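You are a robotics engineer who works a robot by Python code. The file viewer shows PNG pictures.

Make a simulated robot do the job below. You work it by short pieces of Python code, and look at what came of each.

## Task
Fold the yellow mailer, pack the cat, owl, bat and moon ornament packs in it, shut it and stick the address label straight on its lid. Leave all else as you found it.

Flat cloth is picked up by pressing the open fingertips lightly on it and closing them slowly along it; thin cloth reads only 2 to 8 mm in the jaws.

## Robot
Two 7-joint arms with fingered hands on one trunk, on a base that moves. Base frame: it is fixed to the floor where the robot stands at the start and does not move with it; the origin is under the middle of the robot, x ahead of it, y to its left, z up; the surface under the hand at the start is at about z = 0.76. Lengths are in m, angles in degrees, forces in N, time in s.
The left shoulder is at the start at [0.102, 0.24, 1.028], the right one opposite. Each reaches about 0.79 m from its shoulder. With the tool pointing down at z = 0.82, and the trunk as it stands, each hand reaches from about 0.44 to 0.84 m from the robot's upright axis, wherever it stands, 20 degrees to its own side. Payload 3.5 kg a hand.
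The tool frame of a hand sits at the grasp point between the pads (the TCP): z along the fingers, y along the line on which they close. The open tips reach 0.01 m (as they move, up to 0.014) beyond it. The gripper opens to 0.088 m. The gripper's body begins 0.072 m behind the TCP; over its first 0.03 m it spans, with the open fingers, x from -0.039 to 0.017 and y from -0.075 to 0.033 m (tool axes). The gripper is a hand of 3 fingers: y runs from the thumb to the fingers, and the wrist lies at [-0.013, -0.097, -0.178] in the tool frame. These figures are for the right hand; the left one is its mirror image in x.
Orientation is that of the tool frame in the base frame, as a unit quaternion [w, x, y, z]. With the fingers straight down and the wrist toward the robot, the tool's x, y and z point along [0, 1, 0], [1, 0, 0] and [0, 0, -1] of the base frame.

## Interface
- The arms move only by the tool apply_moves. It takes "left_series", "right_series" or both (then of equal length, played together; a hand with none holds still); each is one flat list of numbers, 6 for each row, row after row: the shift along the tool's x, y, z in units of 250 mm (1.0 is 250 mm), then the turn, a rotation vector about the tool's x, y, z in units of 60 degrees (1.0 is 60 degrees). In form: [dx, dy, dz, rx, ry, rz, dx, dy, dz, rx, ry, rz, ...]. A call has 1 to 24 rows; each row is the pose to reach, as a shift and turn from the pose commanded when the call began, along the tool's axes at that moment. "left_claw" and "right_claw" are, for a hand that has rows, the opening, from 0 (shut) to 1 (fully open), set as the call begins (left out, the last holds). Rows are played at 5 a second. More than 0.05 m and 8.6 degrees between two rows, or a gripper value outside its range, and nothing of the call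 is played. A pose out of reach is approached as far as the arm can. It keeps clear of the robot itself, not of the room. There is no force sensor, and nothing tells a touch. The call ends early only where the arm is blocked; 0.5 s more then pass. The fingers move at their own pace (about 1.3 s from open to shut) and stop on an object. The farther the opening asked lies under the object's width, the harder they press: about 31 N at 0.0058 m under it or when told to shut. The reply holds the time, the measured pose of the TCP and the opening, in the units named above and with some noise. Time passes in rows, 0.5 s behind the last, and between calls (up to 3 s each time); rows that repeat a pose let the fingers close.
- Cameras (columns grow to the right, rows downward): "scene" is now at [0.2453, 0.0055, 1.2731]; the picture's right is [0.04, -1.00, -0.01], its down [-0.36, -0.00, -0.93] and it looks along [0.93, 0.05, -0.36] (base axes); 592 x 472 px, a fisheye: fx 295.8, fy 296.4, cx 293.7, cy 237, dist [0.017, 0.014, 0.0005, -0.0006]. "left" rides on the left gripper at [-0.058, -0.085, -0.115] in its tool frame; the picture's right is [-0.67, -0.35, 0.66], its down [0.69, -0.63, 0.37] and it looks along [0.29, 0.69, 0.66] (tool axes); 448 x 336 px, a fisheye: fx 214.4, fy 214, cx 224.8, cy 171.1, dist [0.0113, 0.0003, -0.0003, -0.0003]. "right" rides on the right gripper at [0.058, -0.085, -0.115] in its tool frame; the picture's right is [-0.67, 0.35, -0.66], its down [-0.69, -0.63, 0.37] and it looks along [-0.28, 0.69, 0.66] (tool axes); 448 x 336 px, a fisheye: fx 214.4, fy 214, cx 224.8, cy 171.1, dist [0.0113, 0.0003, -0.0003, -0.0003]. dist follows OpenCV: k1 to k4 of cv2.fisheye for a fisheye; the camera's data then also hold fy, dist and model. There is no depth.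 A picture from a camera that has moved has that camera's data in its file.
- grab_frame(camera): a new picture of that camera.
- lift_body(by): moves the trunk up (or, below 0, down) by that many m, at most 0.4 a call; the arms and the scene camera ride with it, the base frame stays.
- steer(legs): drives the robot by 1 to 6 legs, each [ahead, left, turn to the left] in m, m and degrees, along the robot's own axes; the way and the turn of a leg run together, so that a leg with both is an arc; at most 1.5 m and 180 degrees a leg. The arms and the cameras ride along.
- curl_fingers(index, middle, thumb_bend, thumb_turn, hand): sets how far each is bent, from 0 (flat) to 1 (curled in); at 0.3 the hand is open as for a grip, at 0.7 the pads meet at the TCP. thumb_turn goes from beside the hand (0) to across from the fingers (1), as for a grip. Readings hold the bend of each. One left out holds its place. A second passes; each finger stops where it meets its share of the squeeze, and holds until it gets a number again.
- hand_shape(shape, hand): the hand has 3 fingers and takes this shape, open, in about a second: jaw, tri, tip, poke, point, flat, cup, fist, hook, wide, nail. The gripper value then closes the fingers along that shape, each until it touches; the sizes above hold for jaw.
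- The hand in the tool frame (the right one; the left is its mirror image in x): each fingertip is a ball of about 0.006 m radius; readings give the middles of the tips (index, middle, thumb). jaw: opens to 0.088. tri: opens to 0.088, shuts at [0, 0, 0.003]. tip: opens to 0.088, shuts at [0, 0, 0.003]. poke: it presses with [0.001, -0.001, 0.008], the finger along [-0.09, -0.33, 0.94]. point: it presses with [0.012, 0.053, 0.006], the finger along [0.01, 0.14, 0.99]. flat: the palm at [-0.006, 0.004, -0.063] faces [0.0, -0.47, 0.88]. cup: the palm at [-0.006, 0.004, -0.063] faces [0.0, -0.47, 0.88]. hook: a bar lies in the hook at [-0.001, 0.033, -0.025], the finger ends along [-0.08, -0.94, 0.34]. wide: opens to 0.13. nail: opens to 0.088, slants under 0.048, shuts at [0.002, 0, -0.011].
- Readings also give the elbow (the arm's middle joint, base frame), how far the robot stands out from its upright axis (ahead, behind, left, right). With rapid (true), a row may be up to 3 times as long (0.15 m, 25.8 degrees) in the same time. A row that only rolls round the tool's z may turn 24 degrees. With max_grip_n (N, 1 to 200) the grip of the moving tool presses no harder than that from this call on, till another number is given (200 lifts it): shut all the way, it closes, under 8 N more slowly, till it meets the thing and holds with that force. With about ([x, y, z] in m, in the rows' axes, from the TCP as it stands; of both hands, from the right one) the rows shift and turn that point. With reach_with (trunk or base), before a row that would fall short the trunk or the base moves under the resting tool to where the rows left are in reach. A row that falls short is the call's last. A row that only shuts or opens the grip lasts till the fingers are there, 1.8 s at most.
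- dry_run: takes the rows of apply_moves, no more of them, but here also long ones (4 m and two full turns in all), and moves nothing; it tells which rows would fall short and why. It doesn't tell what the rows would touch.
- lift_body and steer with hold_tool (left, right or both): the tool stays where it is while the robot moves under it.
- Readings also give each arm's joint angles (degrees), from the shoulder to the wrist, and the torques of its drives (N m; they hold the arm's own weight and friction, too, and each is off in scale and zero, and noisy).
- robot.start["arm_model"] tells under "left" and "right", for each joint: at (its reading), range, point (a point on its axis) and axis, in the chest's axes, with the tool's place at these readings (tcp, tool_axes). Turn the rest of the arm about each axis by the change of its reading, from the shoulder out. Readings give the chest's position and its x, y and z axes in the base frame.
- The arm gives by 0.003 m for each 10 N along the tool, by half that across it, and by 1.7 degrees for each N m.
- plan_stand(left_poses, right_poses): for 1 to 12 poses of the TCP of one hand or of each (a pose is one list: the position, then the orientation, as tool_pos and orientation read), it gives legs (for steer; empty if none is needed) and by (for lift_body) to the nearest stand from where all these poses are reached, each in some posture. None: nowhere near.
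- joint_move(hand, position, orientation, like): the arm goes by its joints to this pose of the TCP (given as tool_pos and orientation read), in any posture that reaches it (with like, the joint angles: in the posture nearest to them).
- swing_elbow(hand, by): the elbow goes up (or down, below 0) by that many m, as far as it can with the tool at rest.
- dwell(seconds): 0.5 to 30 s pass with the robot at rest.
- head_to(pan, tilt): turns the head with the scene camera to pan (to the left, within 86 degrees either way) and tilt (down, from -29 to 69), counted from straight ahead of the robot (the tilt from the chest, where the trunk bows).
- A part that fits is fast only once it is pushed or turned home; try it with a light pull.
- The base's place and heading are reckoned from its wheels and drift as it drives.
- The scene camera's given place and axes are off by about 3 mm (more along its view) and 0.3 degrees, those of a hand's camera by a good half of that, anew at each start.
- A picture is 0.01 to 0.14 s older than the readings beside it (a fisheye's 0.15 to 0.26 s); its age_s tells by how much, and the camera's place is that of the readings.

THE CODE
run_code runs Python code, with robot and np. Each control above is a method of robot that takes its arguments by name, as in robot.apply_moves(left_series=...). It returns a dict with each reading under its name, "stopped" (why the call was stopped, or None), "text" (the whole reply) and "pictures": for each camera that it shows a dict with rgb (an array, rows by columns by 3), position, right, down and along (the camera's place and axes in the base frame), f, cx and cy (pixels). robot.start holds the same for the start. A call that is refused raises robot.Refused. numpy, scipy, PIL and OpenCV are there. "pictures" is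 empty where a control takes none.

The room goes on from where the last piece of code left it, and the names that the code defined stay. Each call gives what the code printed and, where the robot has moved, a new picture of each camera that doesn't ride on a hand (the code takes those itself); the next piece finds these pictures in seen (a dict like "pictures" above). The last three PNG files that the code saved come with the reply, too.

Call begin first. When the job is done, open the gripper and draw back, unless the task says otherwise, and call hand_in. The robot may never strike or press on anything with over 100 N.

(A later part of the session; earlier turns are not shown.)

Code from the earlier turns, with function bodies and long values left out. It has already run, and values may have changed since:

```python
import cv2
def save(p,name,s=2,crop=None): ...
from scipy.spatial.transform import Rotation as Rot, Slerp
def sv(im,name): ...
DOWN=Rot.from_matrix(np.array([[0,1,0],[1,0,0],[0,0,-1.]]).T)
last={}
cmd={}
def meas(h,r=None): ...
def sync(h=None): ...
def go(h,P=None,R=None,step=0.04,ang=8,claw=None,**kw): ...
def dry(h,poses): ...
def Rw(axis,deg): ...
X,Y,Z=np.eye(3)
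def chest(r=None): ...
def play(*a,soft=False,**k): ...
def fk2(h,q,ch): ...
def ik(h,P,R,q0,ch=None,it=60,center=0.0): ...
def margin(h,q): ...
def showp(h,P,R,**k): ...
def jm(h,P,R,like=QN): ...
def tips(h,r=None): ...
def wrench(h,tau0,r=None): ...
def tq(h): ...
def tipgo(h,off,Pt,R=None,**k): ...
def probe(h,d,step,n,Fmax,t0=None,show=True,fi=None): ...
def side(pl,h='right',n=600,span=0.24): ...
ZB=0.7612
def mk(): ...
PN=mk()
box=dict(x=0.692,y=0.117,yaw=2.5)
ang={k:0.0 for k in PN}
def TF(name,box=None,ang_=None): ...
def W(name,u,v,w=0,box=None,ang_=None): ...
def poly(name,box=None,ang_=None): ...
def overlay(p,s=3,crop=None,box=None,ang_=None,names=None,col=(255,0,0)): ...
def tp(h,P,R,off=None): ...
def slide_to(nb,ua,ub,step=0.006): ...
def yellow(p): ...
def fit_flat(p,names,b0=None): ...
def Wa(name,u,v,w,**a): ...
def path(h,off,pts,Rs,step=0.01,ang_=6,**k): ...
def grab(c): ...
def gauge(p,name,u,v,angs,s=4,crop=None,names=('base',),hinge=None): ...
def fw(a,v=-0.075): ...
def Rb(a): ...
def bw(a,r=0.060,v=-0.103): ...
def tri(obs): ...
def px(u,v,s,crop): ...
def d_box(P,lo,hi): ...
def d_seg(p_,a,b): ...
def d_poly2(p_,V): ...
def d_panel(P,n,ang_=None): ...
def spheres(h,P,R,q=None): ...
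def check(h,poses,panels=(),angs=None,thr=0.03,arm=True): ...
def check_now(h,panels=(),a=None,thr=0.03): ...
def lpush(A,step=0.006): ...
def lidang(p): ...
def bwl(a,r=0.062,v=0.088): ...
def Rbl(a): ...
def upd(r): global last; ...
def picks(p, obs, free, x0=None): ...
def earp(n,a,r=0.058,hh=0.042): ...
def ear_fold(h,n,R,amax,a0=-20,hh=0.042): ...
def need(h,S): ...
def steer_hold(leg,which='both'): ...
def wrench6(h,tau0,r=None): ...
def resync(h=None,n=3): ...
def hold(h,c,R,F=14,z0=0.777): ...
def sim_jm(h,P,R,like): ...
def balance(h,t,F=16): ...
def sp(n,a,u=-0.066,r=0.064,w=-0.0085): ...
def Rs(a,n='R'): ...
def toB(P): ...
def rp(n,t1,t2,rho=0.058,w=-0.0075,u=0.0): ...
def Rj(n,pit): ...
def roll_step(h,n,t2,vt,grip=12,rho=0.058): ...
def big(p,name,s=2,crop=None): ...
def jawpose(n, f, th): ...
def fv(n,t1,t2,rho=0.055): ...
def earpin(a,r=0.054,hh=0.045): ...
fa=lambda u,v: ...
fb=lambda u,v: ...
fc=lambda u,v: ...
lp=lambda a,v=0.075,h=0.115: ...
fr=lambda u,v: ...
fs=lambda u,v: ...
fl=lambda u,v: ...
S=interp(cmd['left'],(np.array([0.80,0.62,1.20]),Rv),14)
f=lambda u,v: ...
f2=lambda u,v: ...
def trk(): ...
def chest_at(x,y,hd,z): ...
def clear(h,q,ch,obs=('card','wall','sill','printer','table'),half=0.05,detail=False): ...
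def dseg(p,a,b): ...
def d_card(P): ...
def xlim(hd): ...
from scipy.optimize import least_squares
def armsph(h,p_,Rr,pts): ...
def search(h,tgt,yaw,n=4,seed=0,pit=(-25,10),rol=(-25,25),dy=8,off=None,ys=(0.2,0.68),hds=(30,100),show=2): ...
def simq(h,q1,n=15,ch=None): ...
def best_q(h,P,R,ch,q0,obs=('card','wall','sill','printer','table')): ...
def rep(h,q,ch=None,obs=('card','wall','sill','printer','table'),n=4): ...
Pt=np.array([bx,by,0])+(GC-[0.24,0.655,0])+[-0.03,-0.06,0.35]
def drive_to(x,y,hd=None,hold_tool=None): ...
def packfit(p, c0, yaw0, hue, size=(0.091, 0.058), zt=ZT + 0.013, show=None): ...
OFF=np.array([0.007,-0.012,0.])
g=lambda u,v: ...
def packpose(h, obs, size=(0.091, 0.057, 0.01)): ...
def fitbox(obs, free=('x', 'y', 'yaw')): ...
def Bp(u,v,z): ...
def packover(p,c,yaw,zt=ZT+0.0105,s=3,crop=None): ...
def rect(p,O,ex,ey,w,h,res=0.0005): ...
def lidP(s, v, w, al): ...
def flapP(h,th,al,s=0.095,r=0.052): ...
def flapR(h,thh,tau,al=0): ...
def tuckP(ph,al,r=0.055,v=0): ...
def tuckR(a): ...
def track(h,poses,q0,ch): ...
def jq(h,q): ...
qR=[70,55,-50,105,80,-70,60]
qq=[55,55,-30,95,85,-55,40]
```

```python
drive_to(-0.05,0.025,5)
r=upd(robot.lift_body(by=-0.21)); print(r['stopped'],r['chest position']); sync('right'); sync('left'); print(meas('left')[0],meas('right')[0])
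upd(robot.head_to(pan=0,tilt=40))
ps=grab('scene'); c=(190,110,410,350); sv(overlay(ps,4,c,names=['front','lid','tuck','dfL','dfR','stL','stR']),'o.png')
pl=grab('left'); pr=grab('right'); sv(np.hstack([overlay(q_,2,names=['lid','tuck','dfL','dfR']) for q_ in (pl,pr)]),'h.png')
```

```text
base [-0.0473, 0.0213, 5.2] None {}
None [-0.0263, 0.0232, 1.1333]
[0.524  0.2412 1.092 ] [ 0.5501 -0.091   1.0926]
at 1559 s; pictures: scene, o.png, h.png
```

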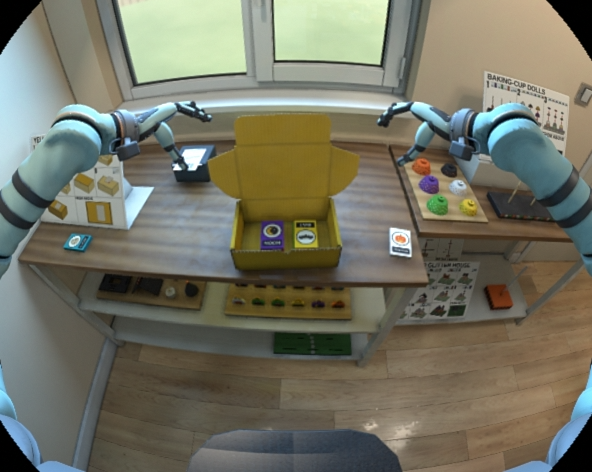

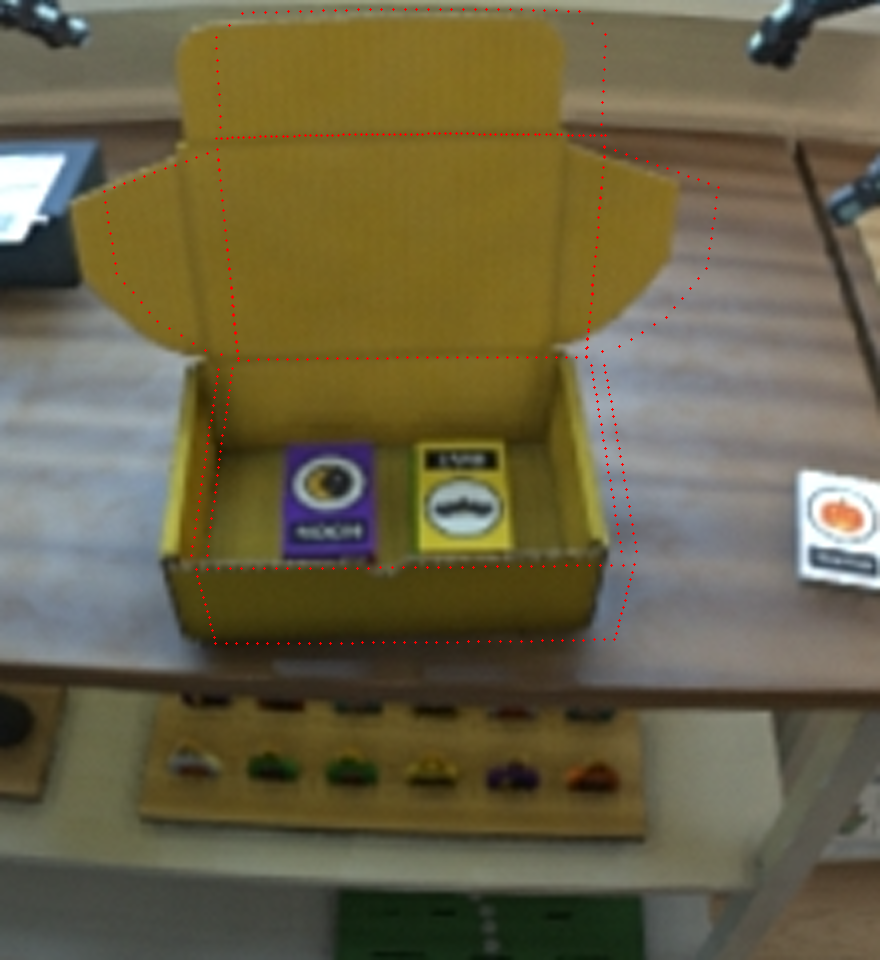

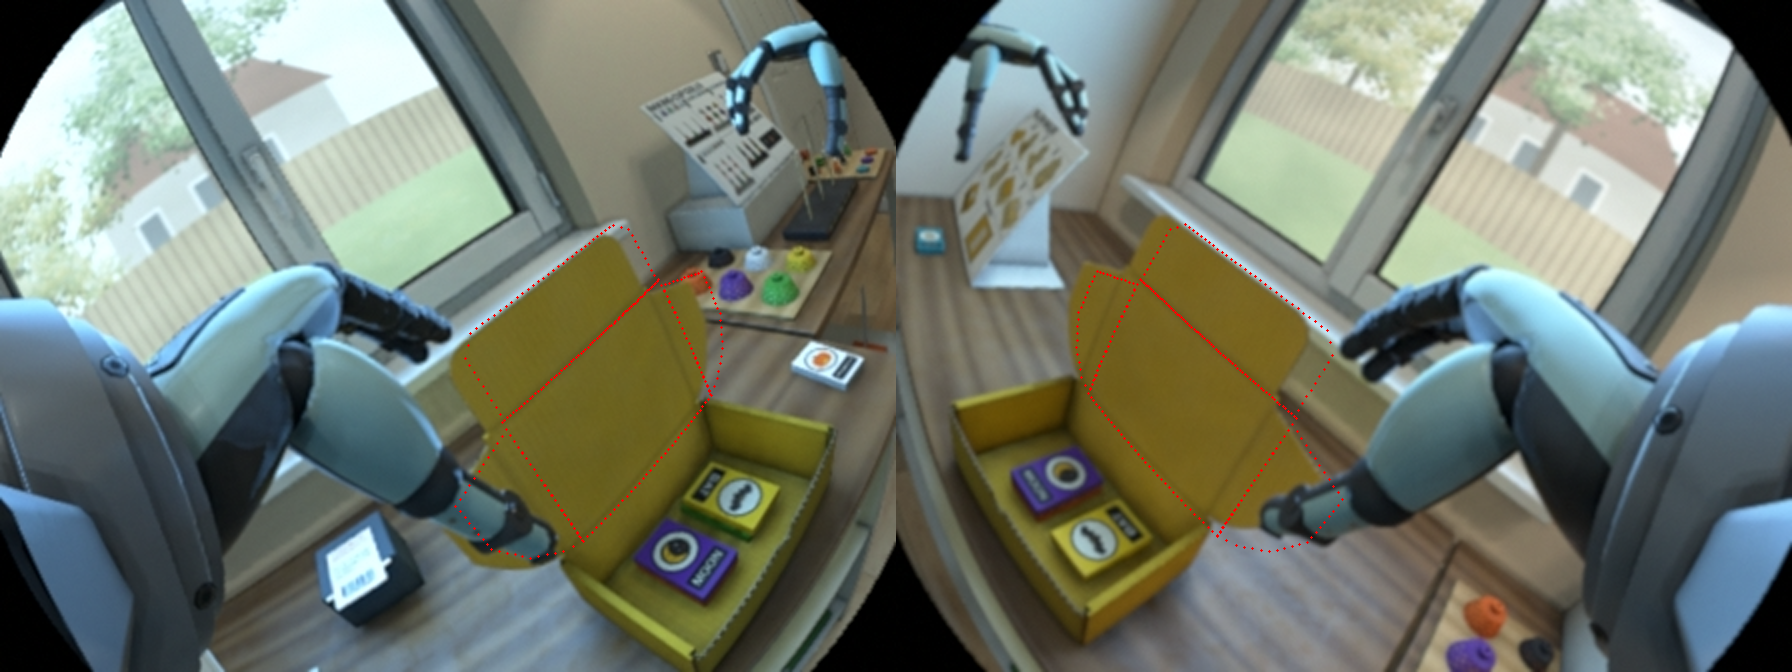

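```python
S_=lambda u,v: px(u,v,4,c)
obs=[('front',-0.1547,0.119,S_(163,562),ps),('front',-0.1547,-0.119,S_(606,547),ps),('base',-0.078,0.120,S_(183,637),ps),('base',-0.078,-0.120,S_(593,622),ps),
('lid',0.1547,0.1095,S_(205,357),ps),('lid',0.1547,-0.1095,S_(555,347),ps),('lid',0.3047,0.1095,S_(178,143),ps),('lid',0.3047,-0.1095,S_(567,138),ps),
('dfL',0.2747,0.179,S_(72,203),ps),('dfR',0.2747,-0.179,S_(679,183),ps),('tuck',0.3777,0,S_(370,17),ps),
('dfR',0.2747,-0.179,f2(690,277),pl),('lid',0.3047,0.1095,f2(485,433),pl),('front',-0.1547,-0.119,f2(835,430),pl),
('dfL',0.2747,0.179,f2(187,263),pr),('lid',0.3047,-0.1095,f2(382,400),pr),('front',-0.1547,0.119,f2(55,407),pr),('front',-0.1547,-0.119,f2(185,613),pr)]
res,e=picks(ps,obs,['x','y','yaw','front','back','lid','tuck','dfL','dfR']); print(res,e)
def setfit(res):
    for k,v in res.items(): (ang if k in PN else box)[k]=v
setfit(res)
sv(overlay(ps,4,c,names=['front','lid','tuck','dfL','dfR','stL','stR']),'o.png')
sv(np.hstack([overlay(q_,2,names=['lid','tuck','dfL','dfR','front']) for q_ in (pl,pr)]),'h.png')
```

```text
{'x': 0.5903, 'y': 0.1002, 'yaw': 6.9521, 'front': 86.1291, 'back': 86.9665, 'lid': -2.756, 'tuck': 6.3156, 'dfL': 4.9982, 'dfR': -0.7256} 2.9
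at 1559 s; pictures: o.png, h.png
```

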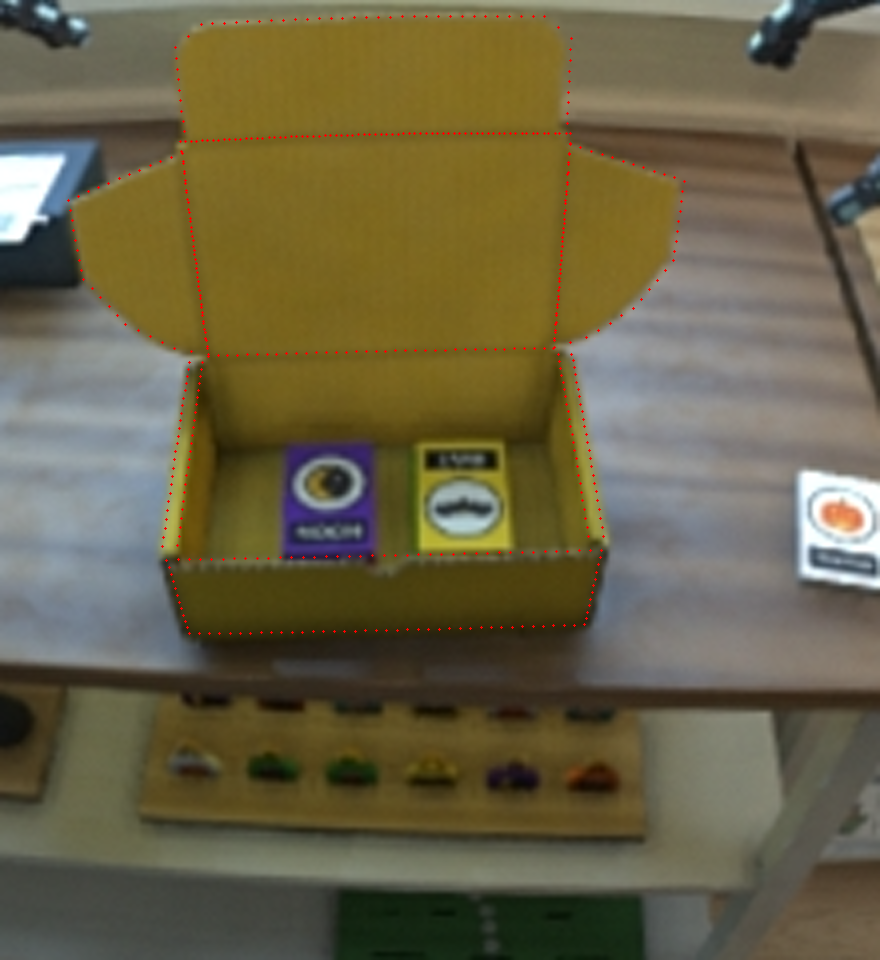

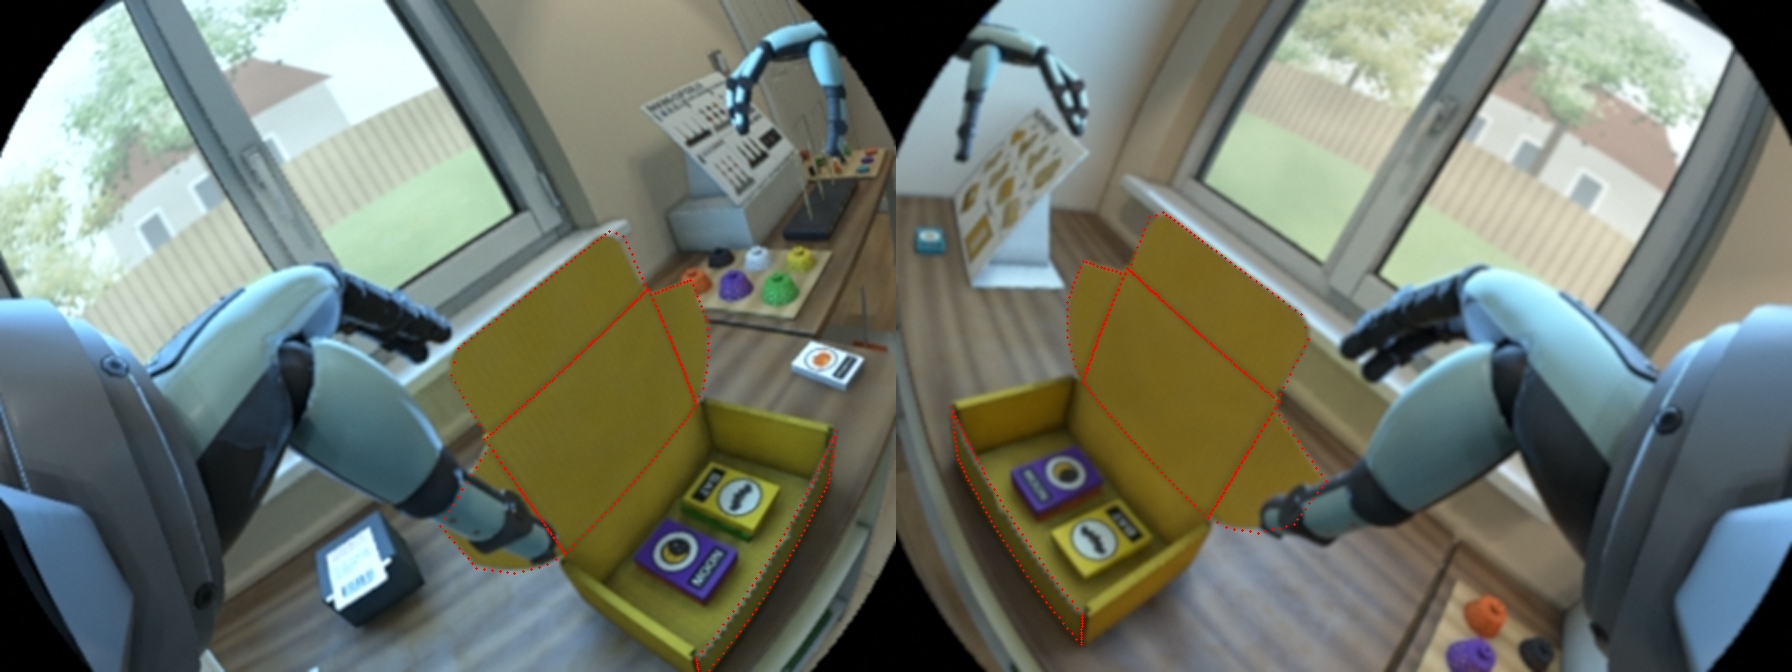

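```python
OFF[:]=[0.0,0.02,0]
AL0=ang['back']+ang['lid']-90; print(AL0)
def lookR(h,P,T,yaw,roll=0):
    # tool orientation such that the hand camera looks near T: search pitch/yaw
    m=1 if h=='right' else -1
    def res(x):
        R=Rw(Z,x[0])*Rw(Y,x[1])*Rw(X,roll)*DOWN; cpos=P+R.apply([0.058*m,-0.085,-0.115]); d=R.apply([-0.28*m,0.69,0.66]); t=T-cpos; return d-t/np.linalg.norm(t)
    x=least_squares(res,[yaw,0]).x; return Rw(Z,x[0])*Rw(Y,x[1])*Rw(X,roll)*DOWN
RLv=Rw(Z,-85)*Rw(Y,-25)*DOWN
S=[(np.array([0.58,0.36,0.98]),RLv)]; need('left',S)
go('left',*S[0],step=0.03)
Pt=W('tuck',0.3047+0.055,0); print(Pt,tuckP(ang['tuck'],AL0))
need('right',[(Pt+[-0.05,-0.05,0.06],tuckR(15)),(Pt+[0,0,0.045],tuckR(12)),(Pt,tuckR(12))]+[(tuckP(t,a),tuckR(th)) for t,a,th in ((15,-4,35),(45,0,45),(70,4,60),(98,6,85))])
go('right',Pt+[-0.05,-0.05,0.07],tuckR(15),step=0.03,claw=0.45,max_grip_n=200)
go('right',Pt+[0,0,0.045],tuckR(12),step=0.02); print(last['right_joint angles'])
pl=grab('left'); pr=grab('right'); sv(np.hstack([overlay(q_,2,names=['lid','tuck','dfL','dfR','front']) for q_ in (pl,pr)]),'h.png')
```

```text
-5.789500000000004
left hand would fall short: row 1 (row 1: the arm is stretched; short by 0.025 m and 9.0 degrees; the last pose is in reach with the trunk moved by -0.1 m; with reach_with the robot looks for a place from which the rows are in reach)
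left fingertips at the last pose, as now bent (base frame): [[0.579, 0.316, 0.996], [0.594, 0.316, 0.997], [0.576, 0.406, 0.956]]
Traceback (most recent call last):
  File "code246", line 10, in <module>
    S=[(np.array([0.58,0.36,0.98]),RLv)]; need('left',S)
                                          ~~~~^^^^^^^^^^
  File "code73", line 3, in need
    if not t.startswith('every row'): print(t); raise Fail('dry')
                                                ^^^^^^^^^^^^^^^^^
Fail: dry
at 1561 s; pictures: scene
```

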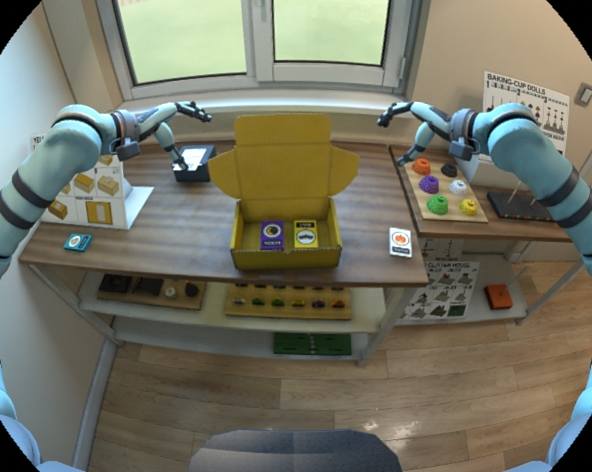

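```python
RLv=Rw(Z,-70)*Rw(Y,-25)*DOWN
S=[(np.array([0.55,0.31,0.99]),RLv)]; need('left',S)
go('left',*S[0],step=0.03)
Pt=W('tuck',0.3047+0.055,0); print(Pt,tuckP(ang['tuck'],AL0))
need('right',[(Pt+[-0.05,-0.05,0.06],tuckR(18)),(Pt+[0,0,0.04],tuckR(15)),(Pt,tuckR(15))]+[(tuckP(t,a),tuckR(th)) for t,a,th in ((15,-4,35),(45,0,45),(70,4,60),(98,6,85))])
go('right',Pt+[-0.05,-0.05,0.07],tuckR(18),step=0.03,claw=0.45,max_grip_n=200)
go('right',Pt+[0,0,0.04],tuckR(15),step=0.02); print(last['right_joint angles'])
pl=grab('left'); pr=grab('right'); sv(np.hstack([overlay(q_,2,names=['lid','tuck','dfL','dfR','front']) for q_ in (pl,pr)]),'h.png')
```

```text
left at [0.5519 0.3121 0.9883] err mm [ 1.9  2.1 -1.7] ang [0.2 0.1 0. ] gap 0.0819
[0.68552208 0.111811   1.04282397] [0.68552208 0.111811   1.04282397]
right at [0.6349 0.0632 1.1116] err mm [-0.6  1.4 -1.2] ang [-0.2 -0.  -0.2] gap 0.0382
right at [0.687  0.1116 1.0788] err mm [ 1.5 -0.2 -4. ] ang [-0.3  0.2  0. ] gap 0.0382
[102.9, 14.5, -54.8, 39.2, 62.7, -76.9, 68.3]
at 1571 s; pictures: scene, h.png
```

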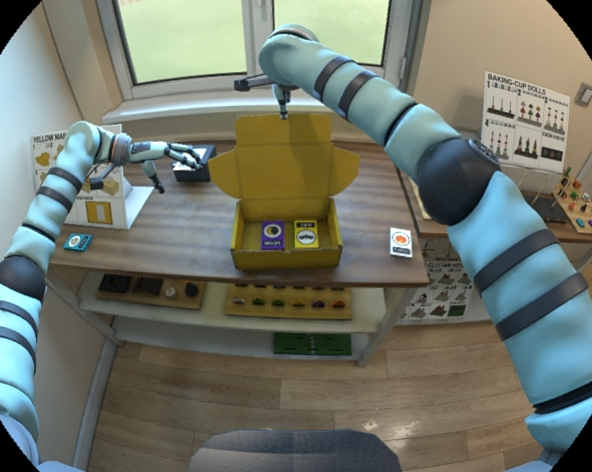

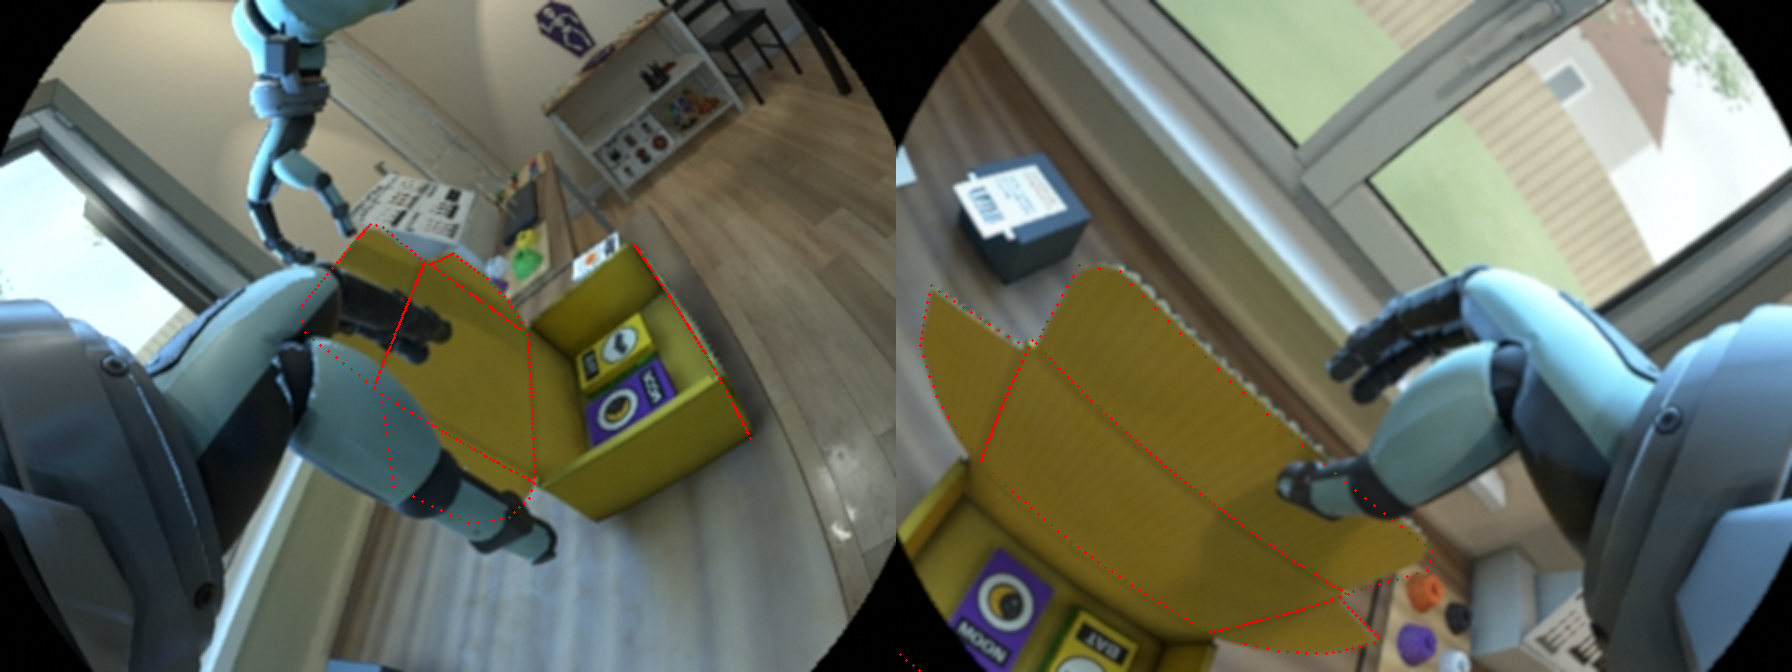

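```python
go('left',[0.56,0.33,0.90],Rw(Z,-68)*Rw(Y,-25)*DOWN,step=0.03,verbose=False)
go('right',Pt+[0,0,-0.001],tuckR(15),step=0.012)
play(R=[cmd['right']]*4,rc=0.0)
t0=tq('right')
def tuckgo(ph,al,a,dz=0,n=None):
    global TS
    n=n or max(2,int(max(abs(ph-TS[0]),abs(a-TS[2]))/3))
    S=[(tuckP(*(np.array(TS[:2])+(np.array([ph,al])-TS[:2])*k/n))+[0,0,TS[3]+(dz-TS[3])*k/n],tuckR(TS[2]+(a-TS[2])*k/n)) for k in range(1,n+1)]
    play(R=S); TS=[ph,al,a,dz]; print('F',wrench('right',t0).round(1),last['right_joint angles'])
TS=[ang['tuck'],AL0,15,-0.001]
tuckgo(20,-4,38,-0.002)
pl=grab('left'); pr=grab('right'); A=dict(ang,tuck=20,lid=-4+90-ang['back']); sv(np.hstack([overlay(q_,2,ang_=A,names=['lid','tuck','front']) for q_ in (pl,pr)]),'h.png')
```

```text
right at [0.685  0.1107 1.0382] err mm [-0.5 -1.1 -3.6] ang [-0.3  0.3  0. ] gap 0.0382
right at [0.6851 0.1111 1.0381] err mm [-0.4 -0.7 -3.7] ang [-0.2  0.4 -0. ] gap 0.0
right at [0.6671 0.1099 1.0367] err mm [ 0.8  0.4 -2.4] ang [-0.   0.4 -0.3] gap 0.0
F [-2.2 -2.2  3.5] [88.9, 23.8, -64.0, 71.8, 30.6, -77.0, 99.2]
at 1582 s; pictures: scene, h.png
```

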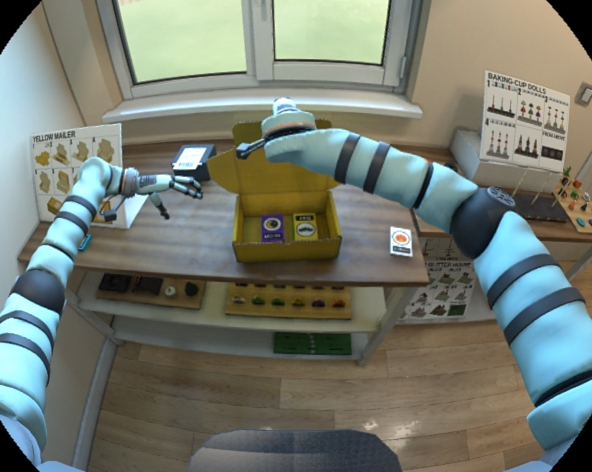

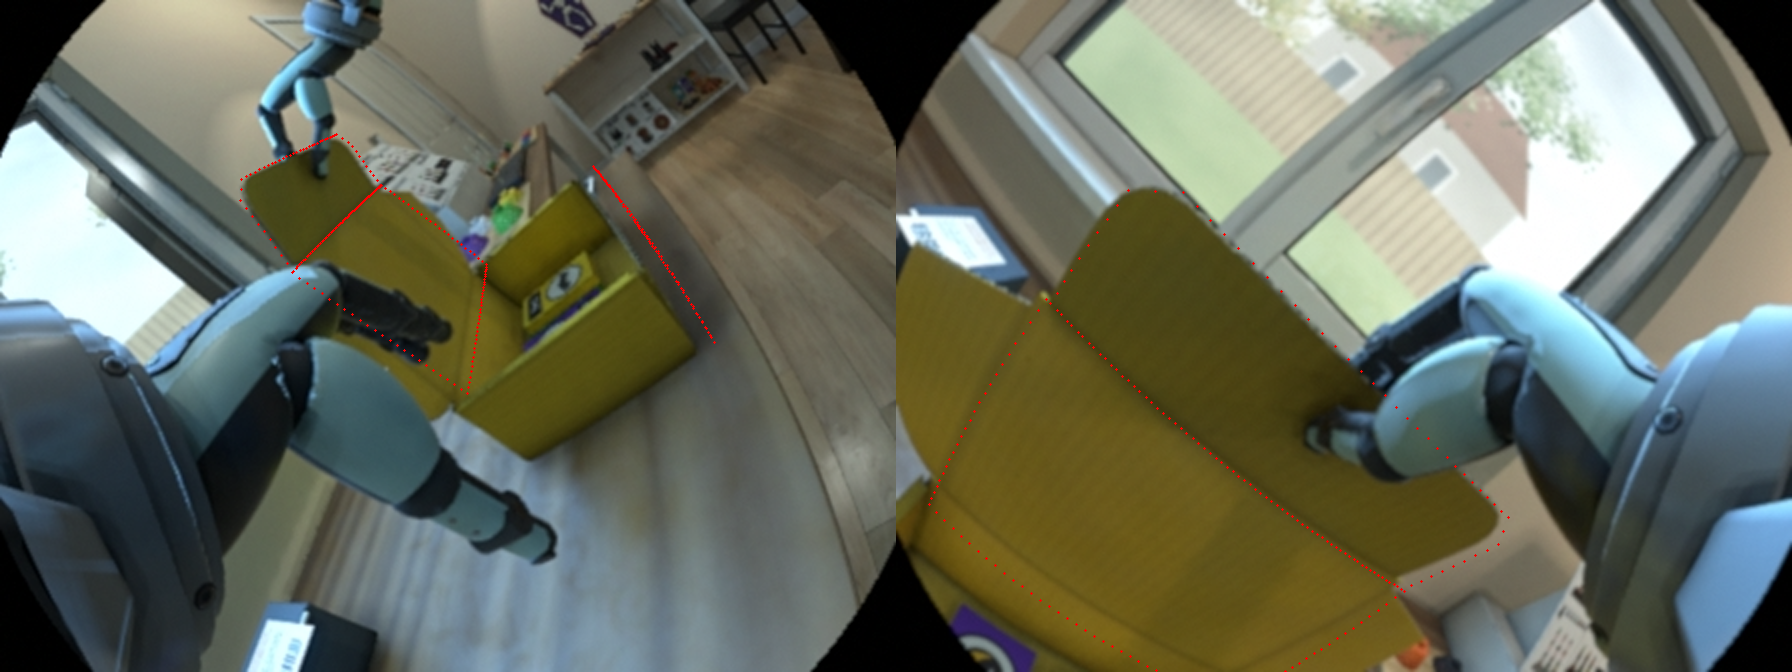

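```python
ps=seen['scene']; save(ps,'s.png',4,c)
obs=[('front',-0.1547,0.119,f2(641,270),pl),('base',-0.078,0.121,f2(697,350),pl),('base',0.078,0.121,f2(528,459),pl),('back',0.1547,0.119,f2(455,410),pl),('front',-0.1547,-0.119,f2(578,182),pl),
('lid',0.3047,0.1095,f2(1043-896,295),pr),('tuck',0.3047,-0.107,f2(1396-896,580),pr),('tuck',0.3777,0.09,f2(1170-896,192),pr),('tuck',0.3777,-0.09,f2(1495-896,508),pr)]
res,e=picks(ps,obs,['x','y','z','yaw','pitch','lid','tuck']); print(res,e)
```

```text
{'x': 0.6082, 'y': 0.1016, 'z': 0.7604, 'yaw': 9.3291, 'pitch': 0.2688, 'lid': 4.585, 'tuck': 16.9106} 2.7
at 1582 s; pictures: s.png
```

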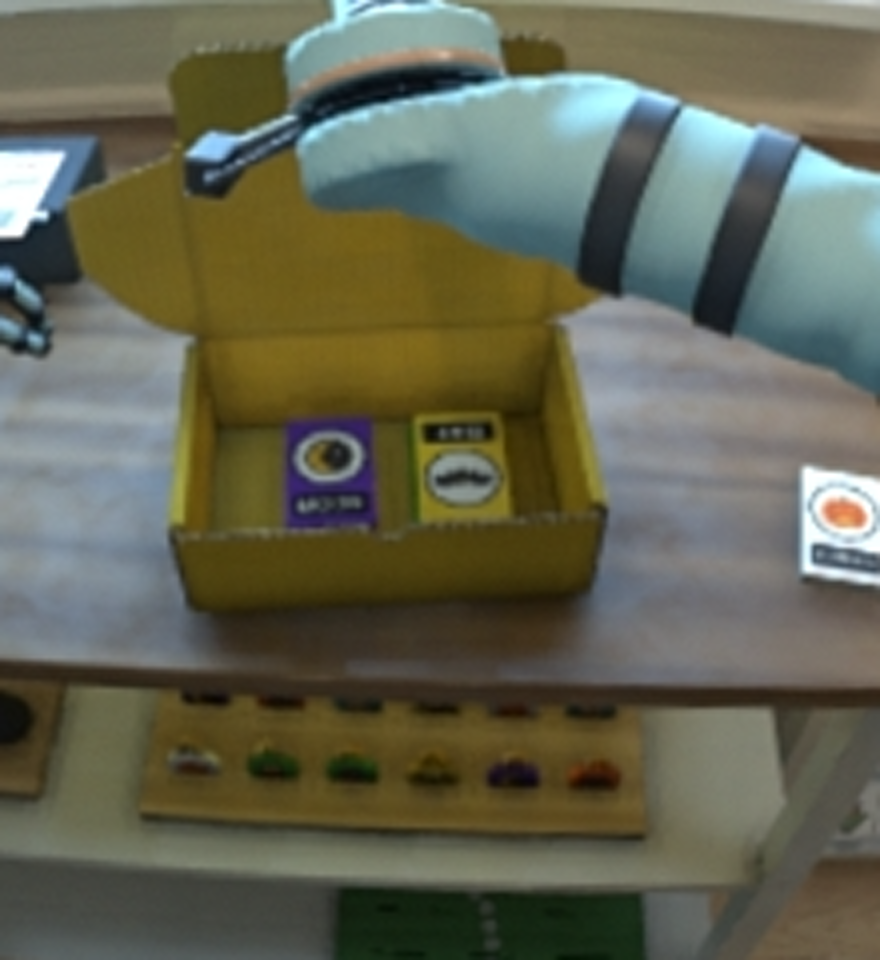

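```python
box.update(x=res['x'],y=res['y']); box['yaw']=8.0
TS=[17,1.5,38,-0.002]
print(tuckP(17,1.5),cmd['right'][0])
tuckgo(50,0,52,-0.004)
pl=grab('left'); pr=grab('right'); A=dict(ang,tuck=50,lid=0+90-ang['back']); sv(np.hstack([overlay(q_,2,ang_=A,names=['lid','tuck','front']) for q_ in (pl,pr)]),'h.png')
```

```text
[0.66753982 0.10993967 1.0406978 ] [0.66634148 0.1094722  1.03909541]
right at [0.6475 0.1079 1.023 ] err mm [0.5 0.8 3.1] ang [-0.2 -0.2  0.3] gap 0.0
F [-0.9 -1.4 16.2] [82.1, 25.5, -68.3, 80.2, 8.7, -78.8, 112.5]
at 1587 s; pictures: scene, h.png
```

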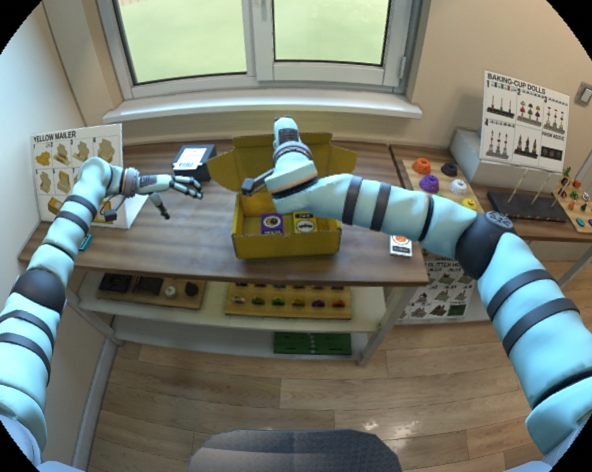

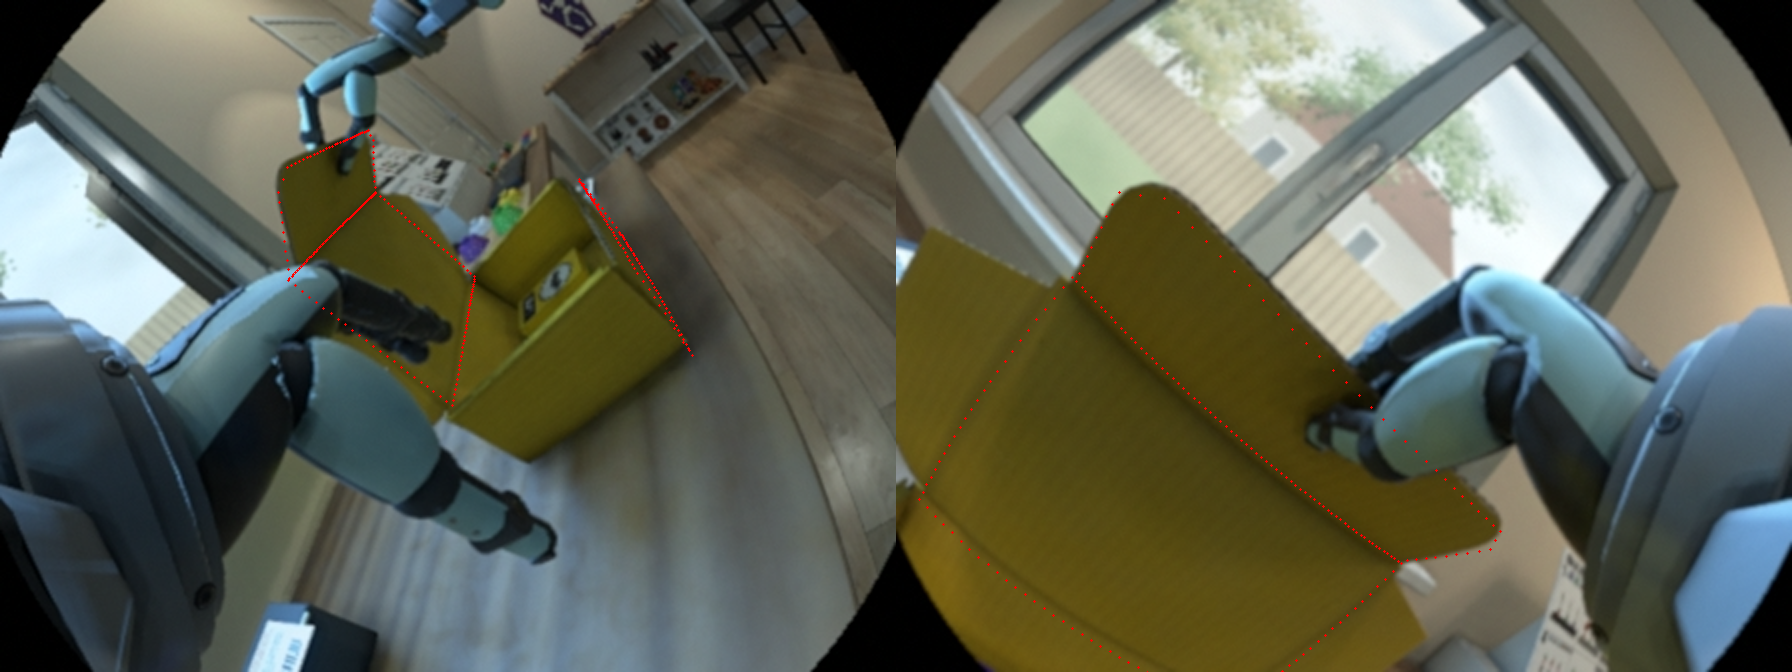

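```python
obs=[('front',-0.1547,0.119,f2(614,265),pl),('base',-0.078,0.121,f2(686,338),pl),('base',0.078,0.121,f2(530,460),pl),('back',0.1547,0.119,f2(448,415),pl),('front',-0.1547,-0.119,f2(555,180),pl),
('lid',0.3047,0.1095,f2(1068-896,276),pr),('tuck',0.3047,-0.107,f2(1400-896,562),pr),('tuck',0.3777,0.09,f2(1170-896,186),pr),('tuck',0.3777,-0.09,f2(1490-896,500),pr)]
res,e=picks(ps,obs,['x','y','z','yaw','pitch','lid','tuck']); print(res,e)
bb=dict(box,**{k:res[k] for k in ('x','y','z','yaw','pitch')})
Pw=W('base',-0.035,0.117,0.055,bb); print(Pw)
Rl=Rw(Z,res['yaw']-90+8)*Rw(Y,-12)*DOWN
print(dry('left',[(Pw+[0,0.01,0.06],Rl),(Pw,Rl),(Pw-[0,0,0.012],Rl)])['text'])
```

```text
{'x': 0.607, 'y': 0.1028, 'z': 0.7691, 'yaw': 8.9501, 'pitch': 6.335, 'lid': 11.4563, 'tuck': 38.9686} 4.8
[0.56042998 0.21390773 0.82762611]
every row is in reach
left fingertips at the last pose, as now bent (base frame): [[0.57, 0.168, 0.821], [0.585, 0.171, 0.821], [0.546, 0.262, 0.802]]
at 1589 s; pictures: scene
```

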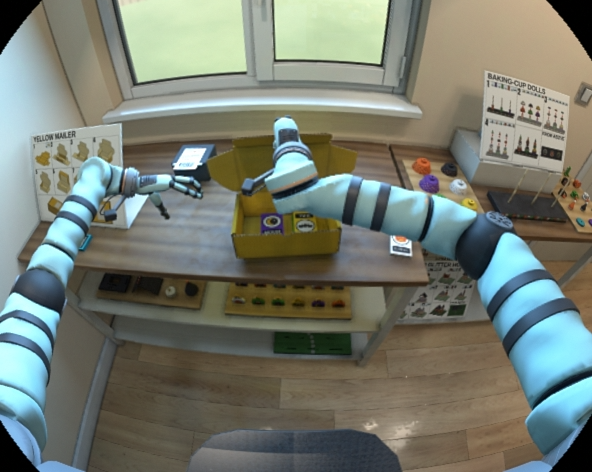

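```python
Rl=Rw(Z,res['yaw']-90)*Rw(Y,-12)*DOWN
go('left',Pw+[0,0.04,0.075],Rl,step=0.03,claw=0.45)
go('left',Pw+[0,0,0.05],Rl,step=0.02,verbose=False)
go('left',Pw,Rl,step=0.015)
play(L=[cmd['left']]*4,lc=0.0,max_grip_n=18)
tl=tq('left')
probe('left',[0,0,-1],0.004,4,12,t0=tl)
pl=grab('left'); pr=grab('right'); sv(np.hstack([cv2.resize(q_['rgb'],None,fx=2,fy=2) for q_ in (pl,pr)]),'h.png'); print(wrench('right',t0))
```

```text
left at [0.5609 0.2566 0.9002] err mm [ 0.5  2.7 -2.4] ang [ 0.1  0.  -0.1] gap 0.0395
left at [0.5618 0.2151 0.8267] err mm [ 1.4  1.2 -0.9] ang [ 0.1  0.  -0.1] gap 0.0395
left at [0.5629 0.2144 0.8247] err mm [ 2.5  0.5 -2.9] ang [0.1 0.1 0. ] gap 0.0036
cmd [0.5604 0.2139 0.8236] meas [0.5621 0.2154 0.8233] F [-7.5  2.3  3.8] 
cmd [0.5604 0.2139 0.8196] meas [0.5607 0.2166 0.8189] F [-5.8  3.4  8.3] 
cmd [0.5604 0.2139 0.8156] meas [0.5592 0.2155 0.8188] F [-4.3  3.2 15. ] 
[-0.26301216  0.08758907  9.14031179]
at 1600 s; pictures: scene, h.png
```

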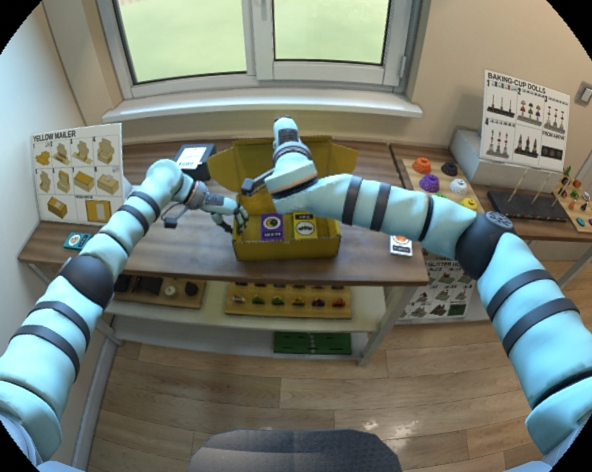

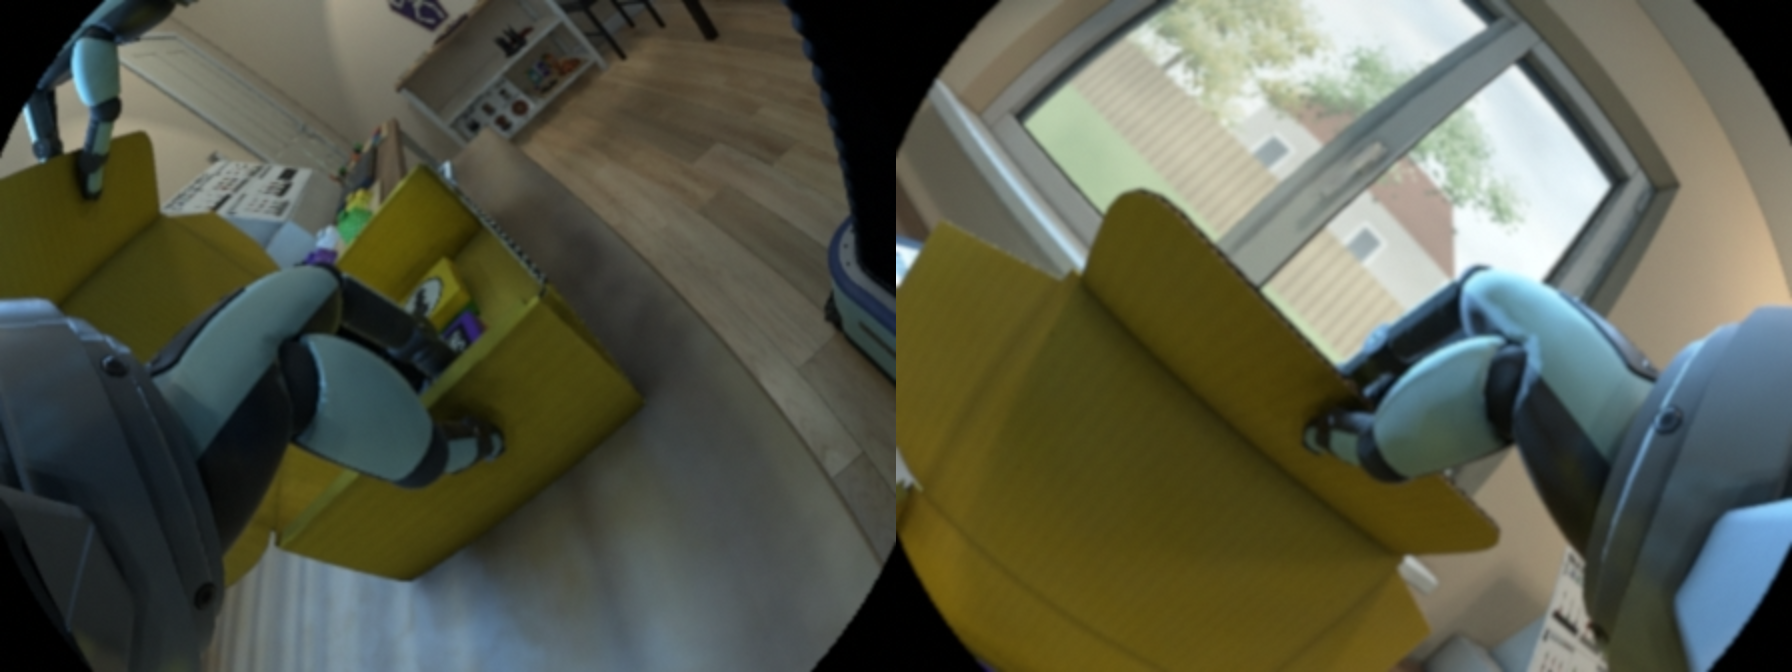

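```python
tuckgo(75,1,68,-0.002)
tuckgo(99,2,88,-0.001)
pl=grab('left'); pr=grab('right'); A=dict(ang,tuck=99,lid=2+90-ang['back']); sv(np.hstack([overlay(q_,2,ang_=A,names=['lid','tuck','front']) for q_ in (pl,pr)]),'h.png')
```

```text
right at [0.6325 0.1048 1.0015] err mm [-0.8 -0.3  1.6] ang [-0.1 -0.3  0.3] gap 0.0
F [ 2.8  1.3 11.2] [75.7, 23.0, -73.7, 78.0, -15.2, -83.4, 128.7]
right at [0.6313 0.1049 0.9797] err mm [1.2 0.2 2.7] ang [ 0.1 -0.7 -0.1] gap 0.0
F [ 4.1 -1.7 14.3] [72.1, 13.6, -79.4, 56.7, -38.3, -92.7, 153.5]
at 1604 s; pictures: scene, h.png
```

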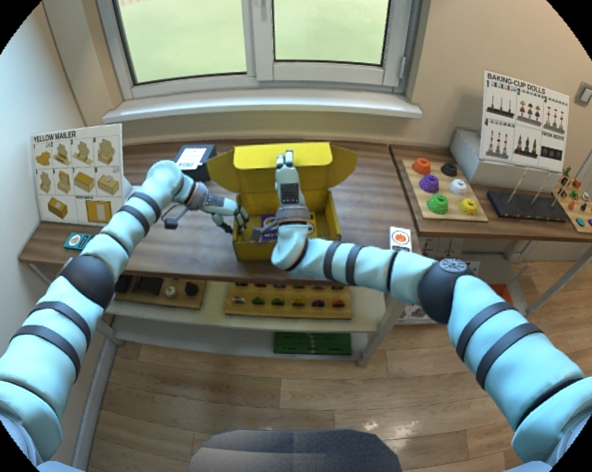

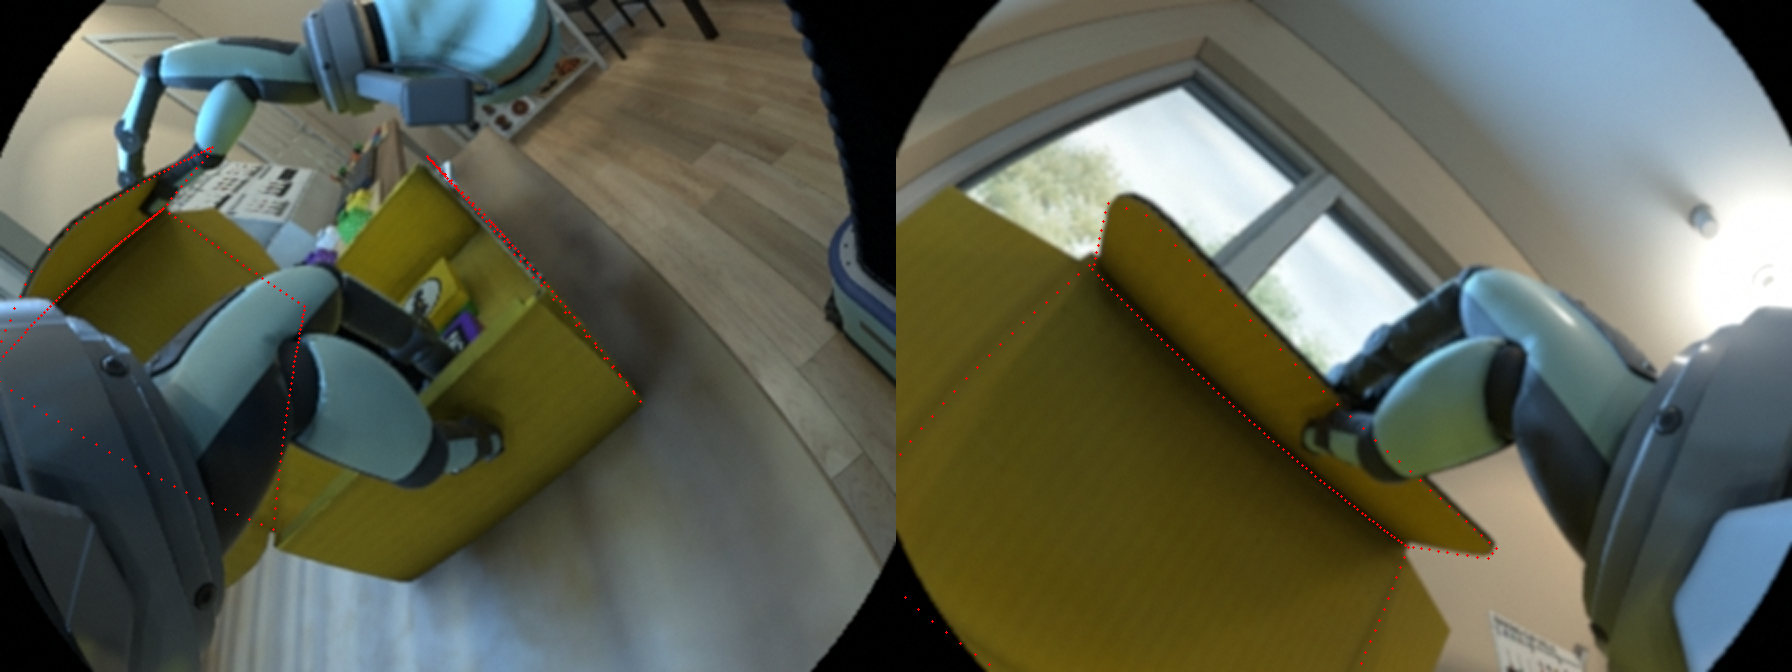

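```python
tuckgo(105,2,91,-0.001)
upd(robot.dwell(seconds=1))
tuckgo(72,-1,68,0.001)
play(R=[cmd['right']]*3,rc=0.4)
R_=cmd['right'][1]; go('right',cmd['right'][0]-R_.apply([0,0,0.05]),step=0.015)
pr=grab('right')
play(L=[cmd['left']]*3,lc=0.5,max_grip_n=200)
go('left',cmd['left'][0]+[0,0,0.06],step=0.02,verbose=False)
go('left',[0.56,0.32,0.92],Rw(Z,-68)*Rw(Y,-25)*DOWN,step=0.03,verbose=False)
go('right',[0.56,-0.10,1.05],Rw(Z,60)*Rw(Y,-35)*DOWN,step=0.03); print(last['right_joint angles'])
pl=grab('left'); pr=grab('right'); ang['tuck']=70; sv(np.hstack([overlay(q_,2,names=['lid','tuck','front','dfL','dfR']) for q_ in (pl,pr)]),'h.png')
ps=grab('scene'); sv(overlay(ps,4,c,names=['front','lid','tuck','dfL','dfR','stL','stR']),'o.png')
```

```text
right at [0.6307 0.1048 0.9757] err mm [-0.7 -0.1  4.3] ang [-0.  -1.1 -0.1] gap 0.0
F [ 3.6 -0.5 18.2] [71.5, 11.0, -79.8, 50.4, -41.6, -94.6, 158.5]
right at [0.6401 0.106  1.0056] err mm [ 0.3 -0.  -1.9] ang [-0.  -0.1  0.2] gap 0.0
F [5.9 4.5 1.3] [76.9, 23.0, -73.5, 77.0, -14.5, -82.2, 128.3]
right at [0.6414 0.1061 1.0044] err mm [ 1.6  0.1 -3.1] ang [-0.  -0.1  0.2] gap 0.0353
right at [0.5942 0.0999 1.0234] err mm [ 0.3  0.3 -2.8] ang [-0.1 -0.1  0. ] gap 0.0353
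left at [0.5607 0.2146 0.8142] err mm [ 0.3  0.7 -1.4] ang [0.1 0.1 0. ] gap 0.0425
right at [ 0.5609 -0.1001  1.0506] err mm [ 0.9 -0.1  0.6] ang [-0.2  0.  -0. ] gap 0.0351
[91.8, 80.6, -85.7, 98.9, -17.1, 21.5, 101.4]
at 1620 s; pictures: scene, h.png, o.png
```

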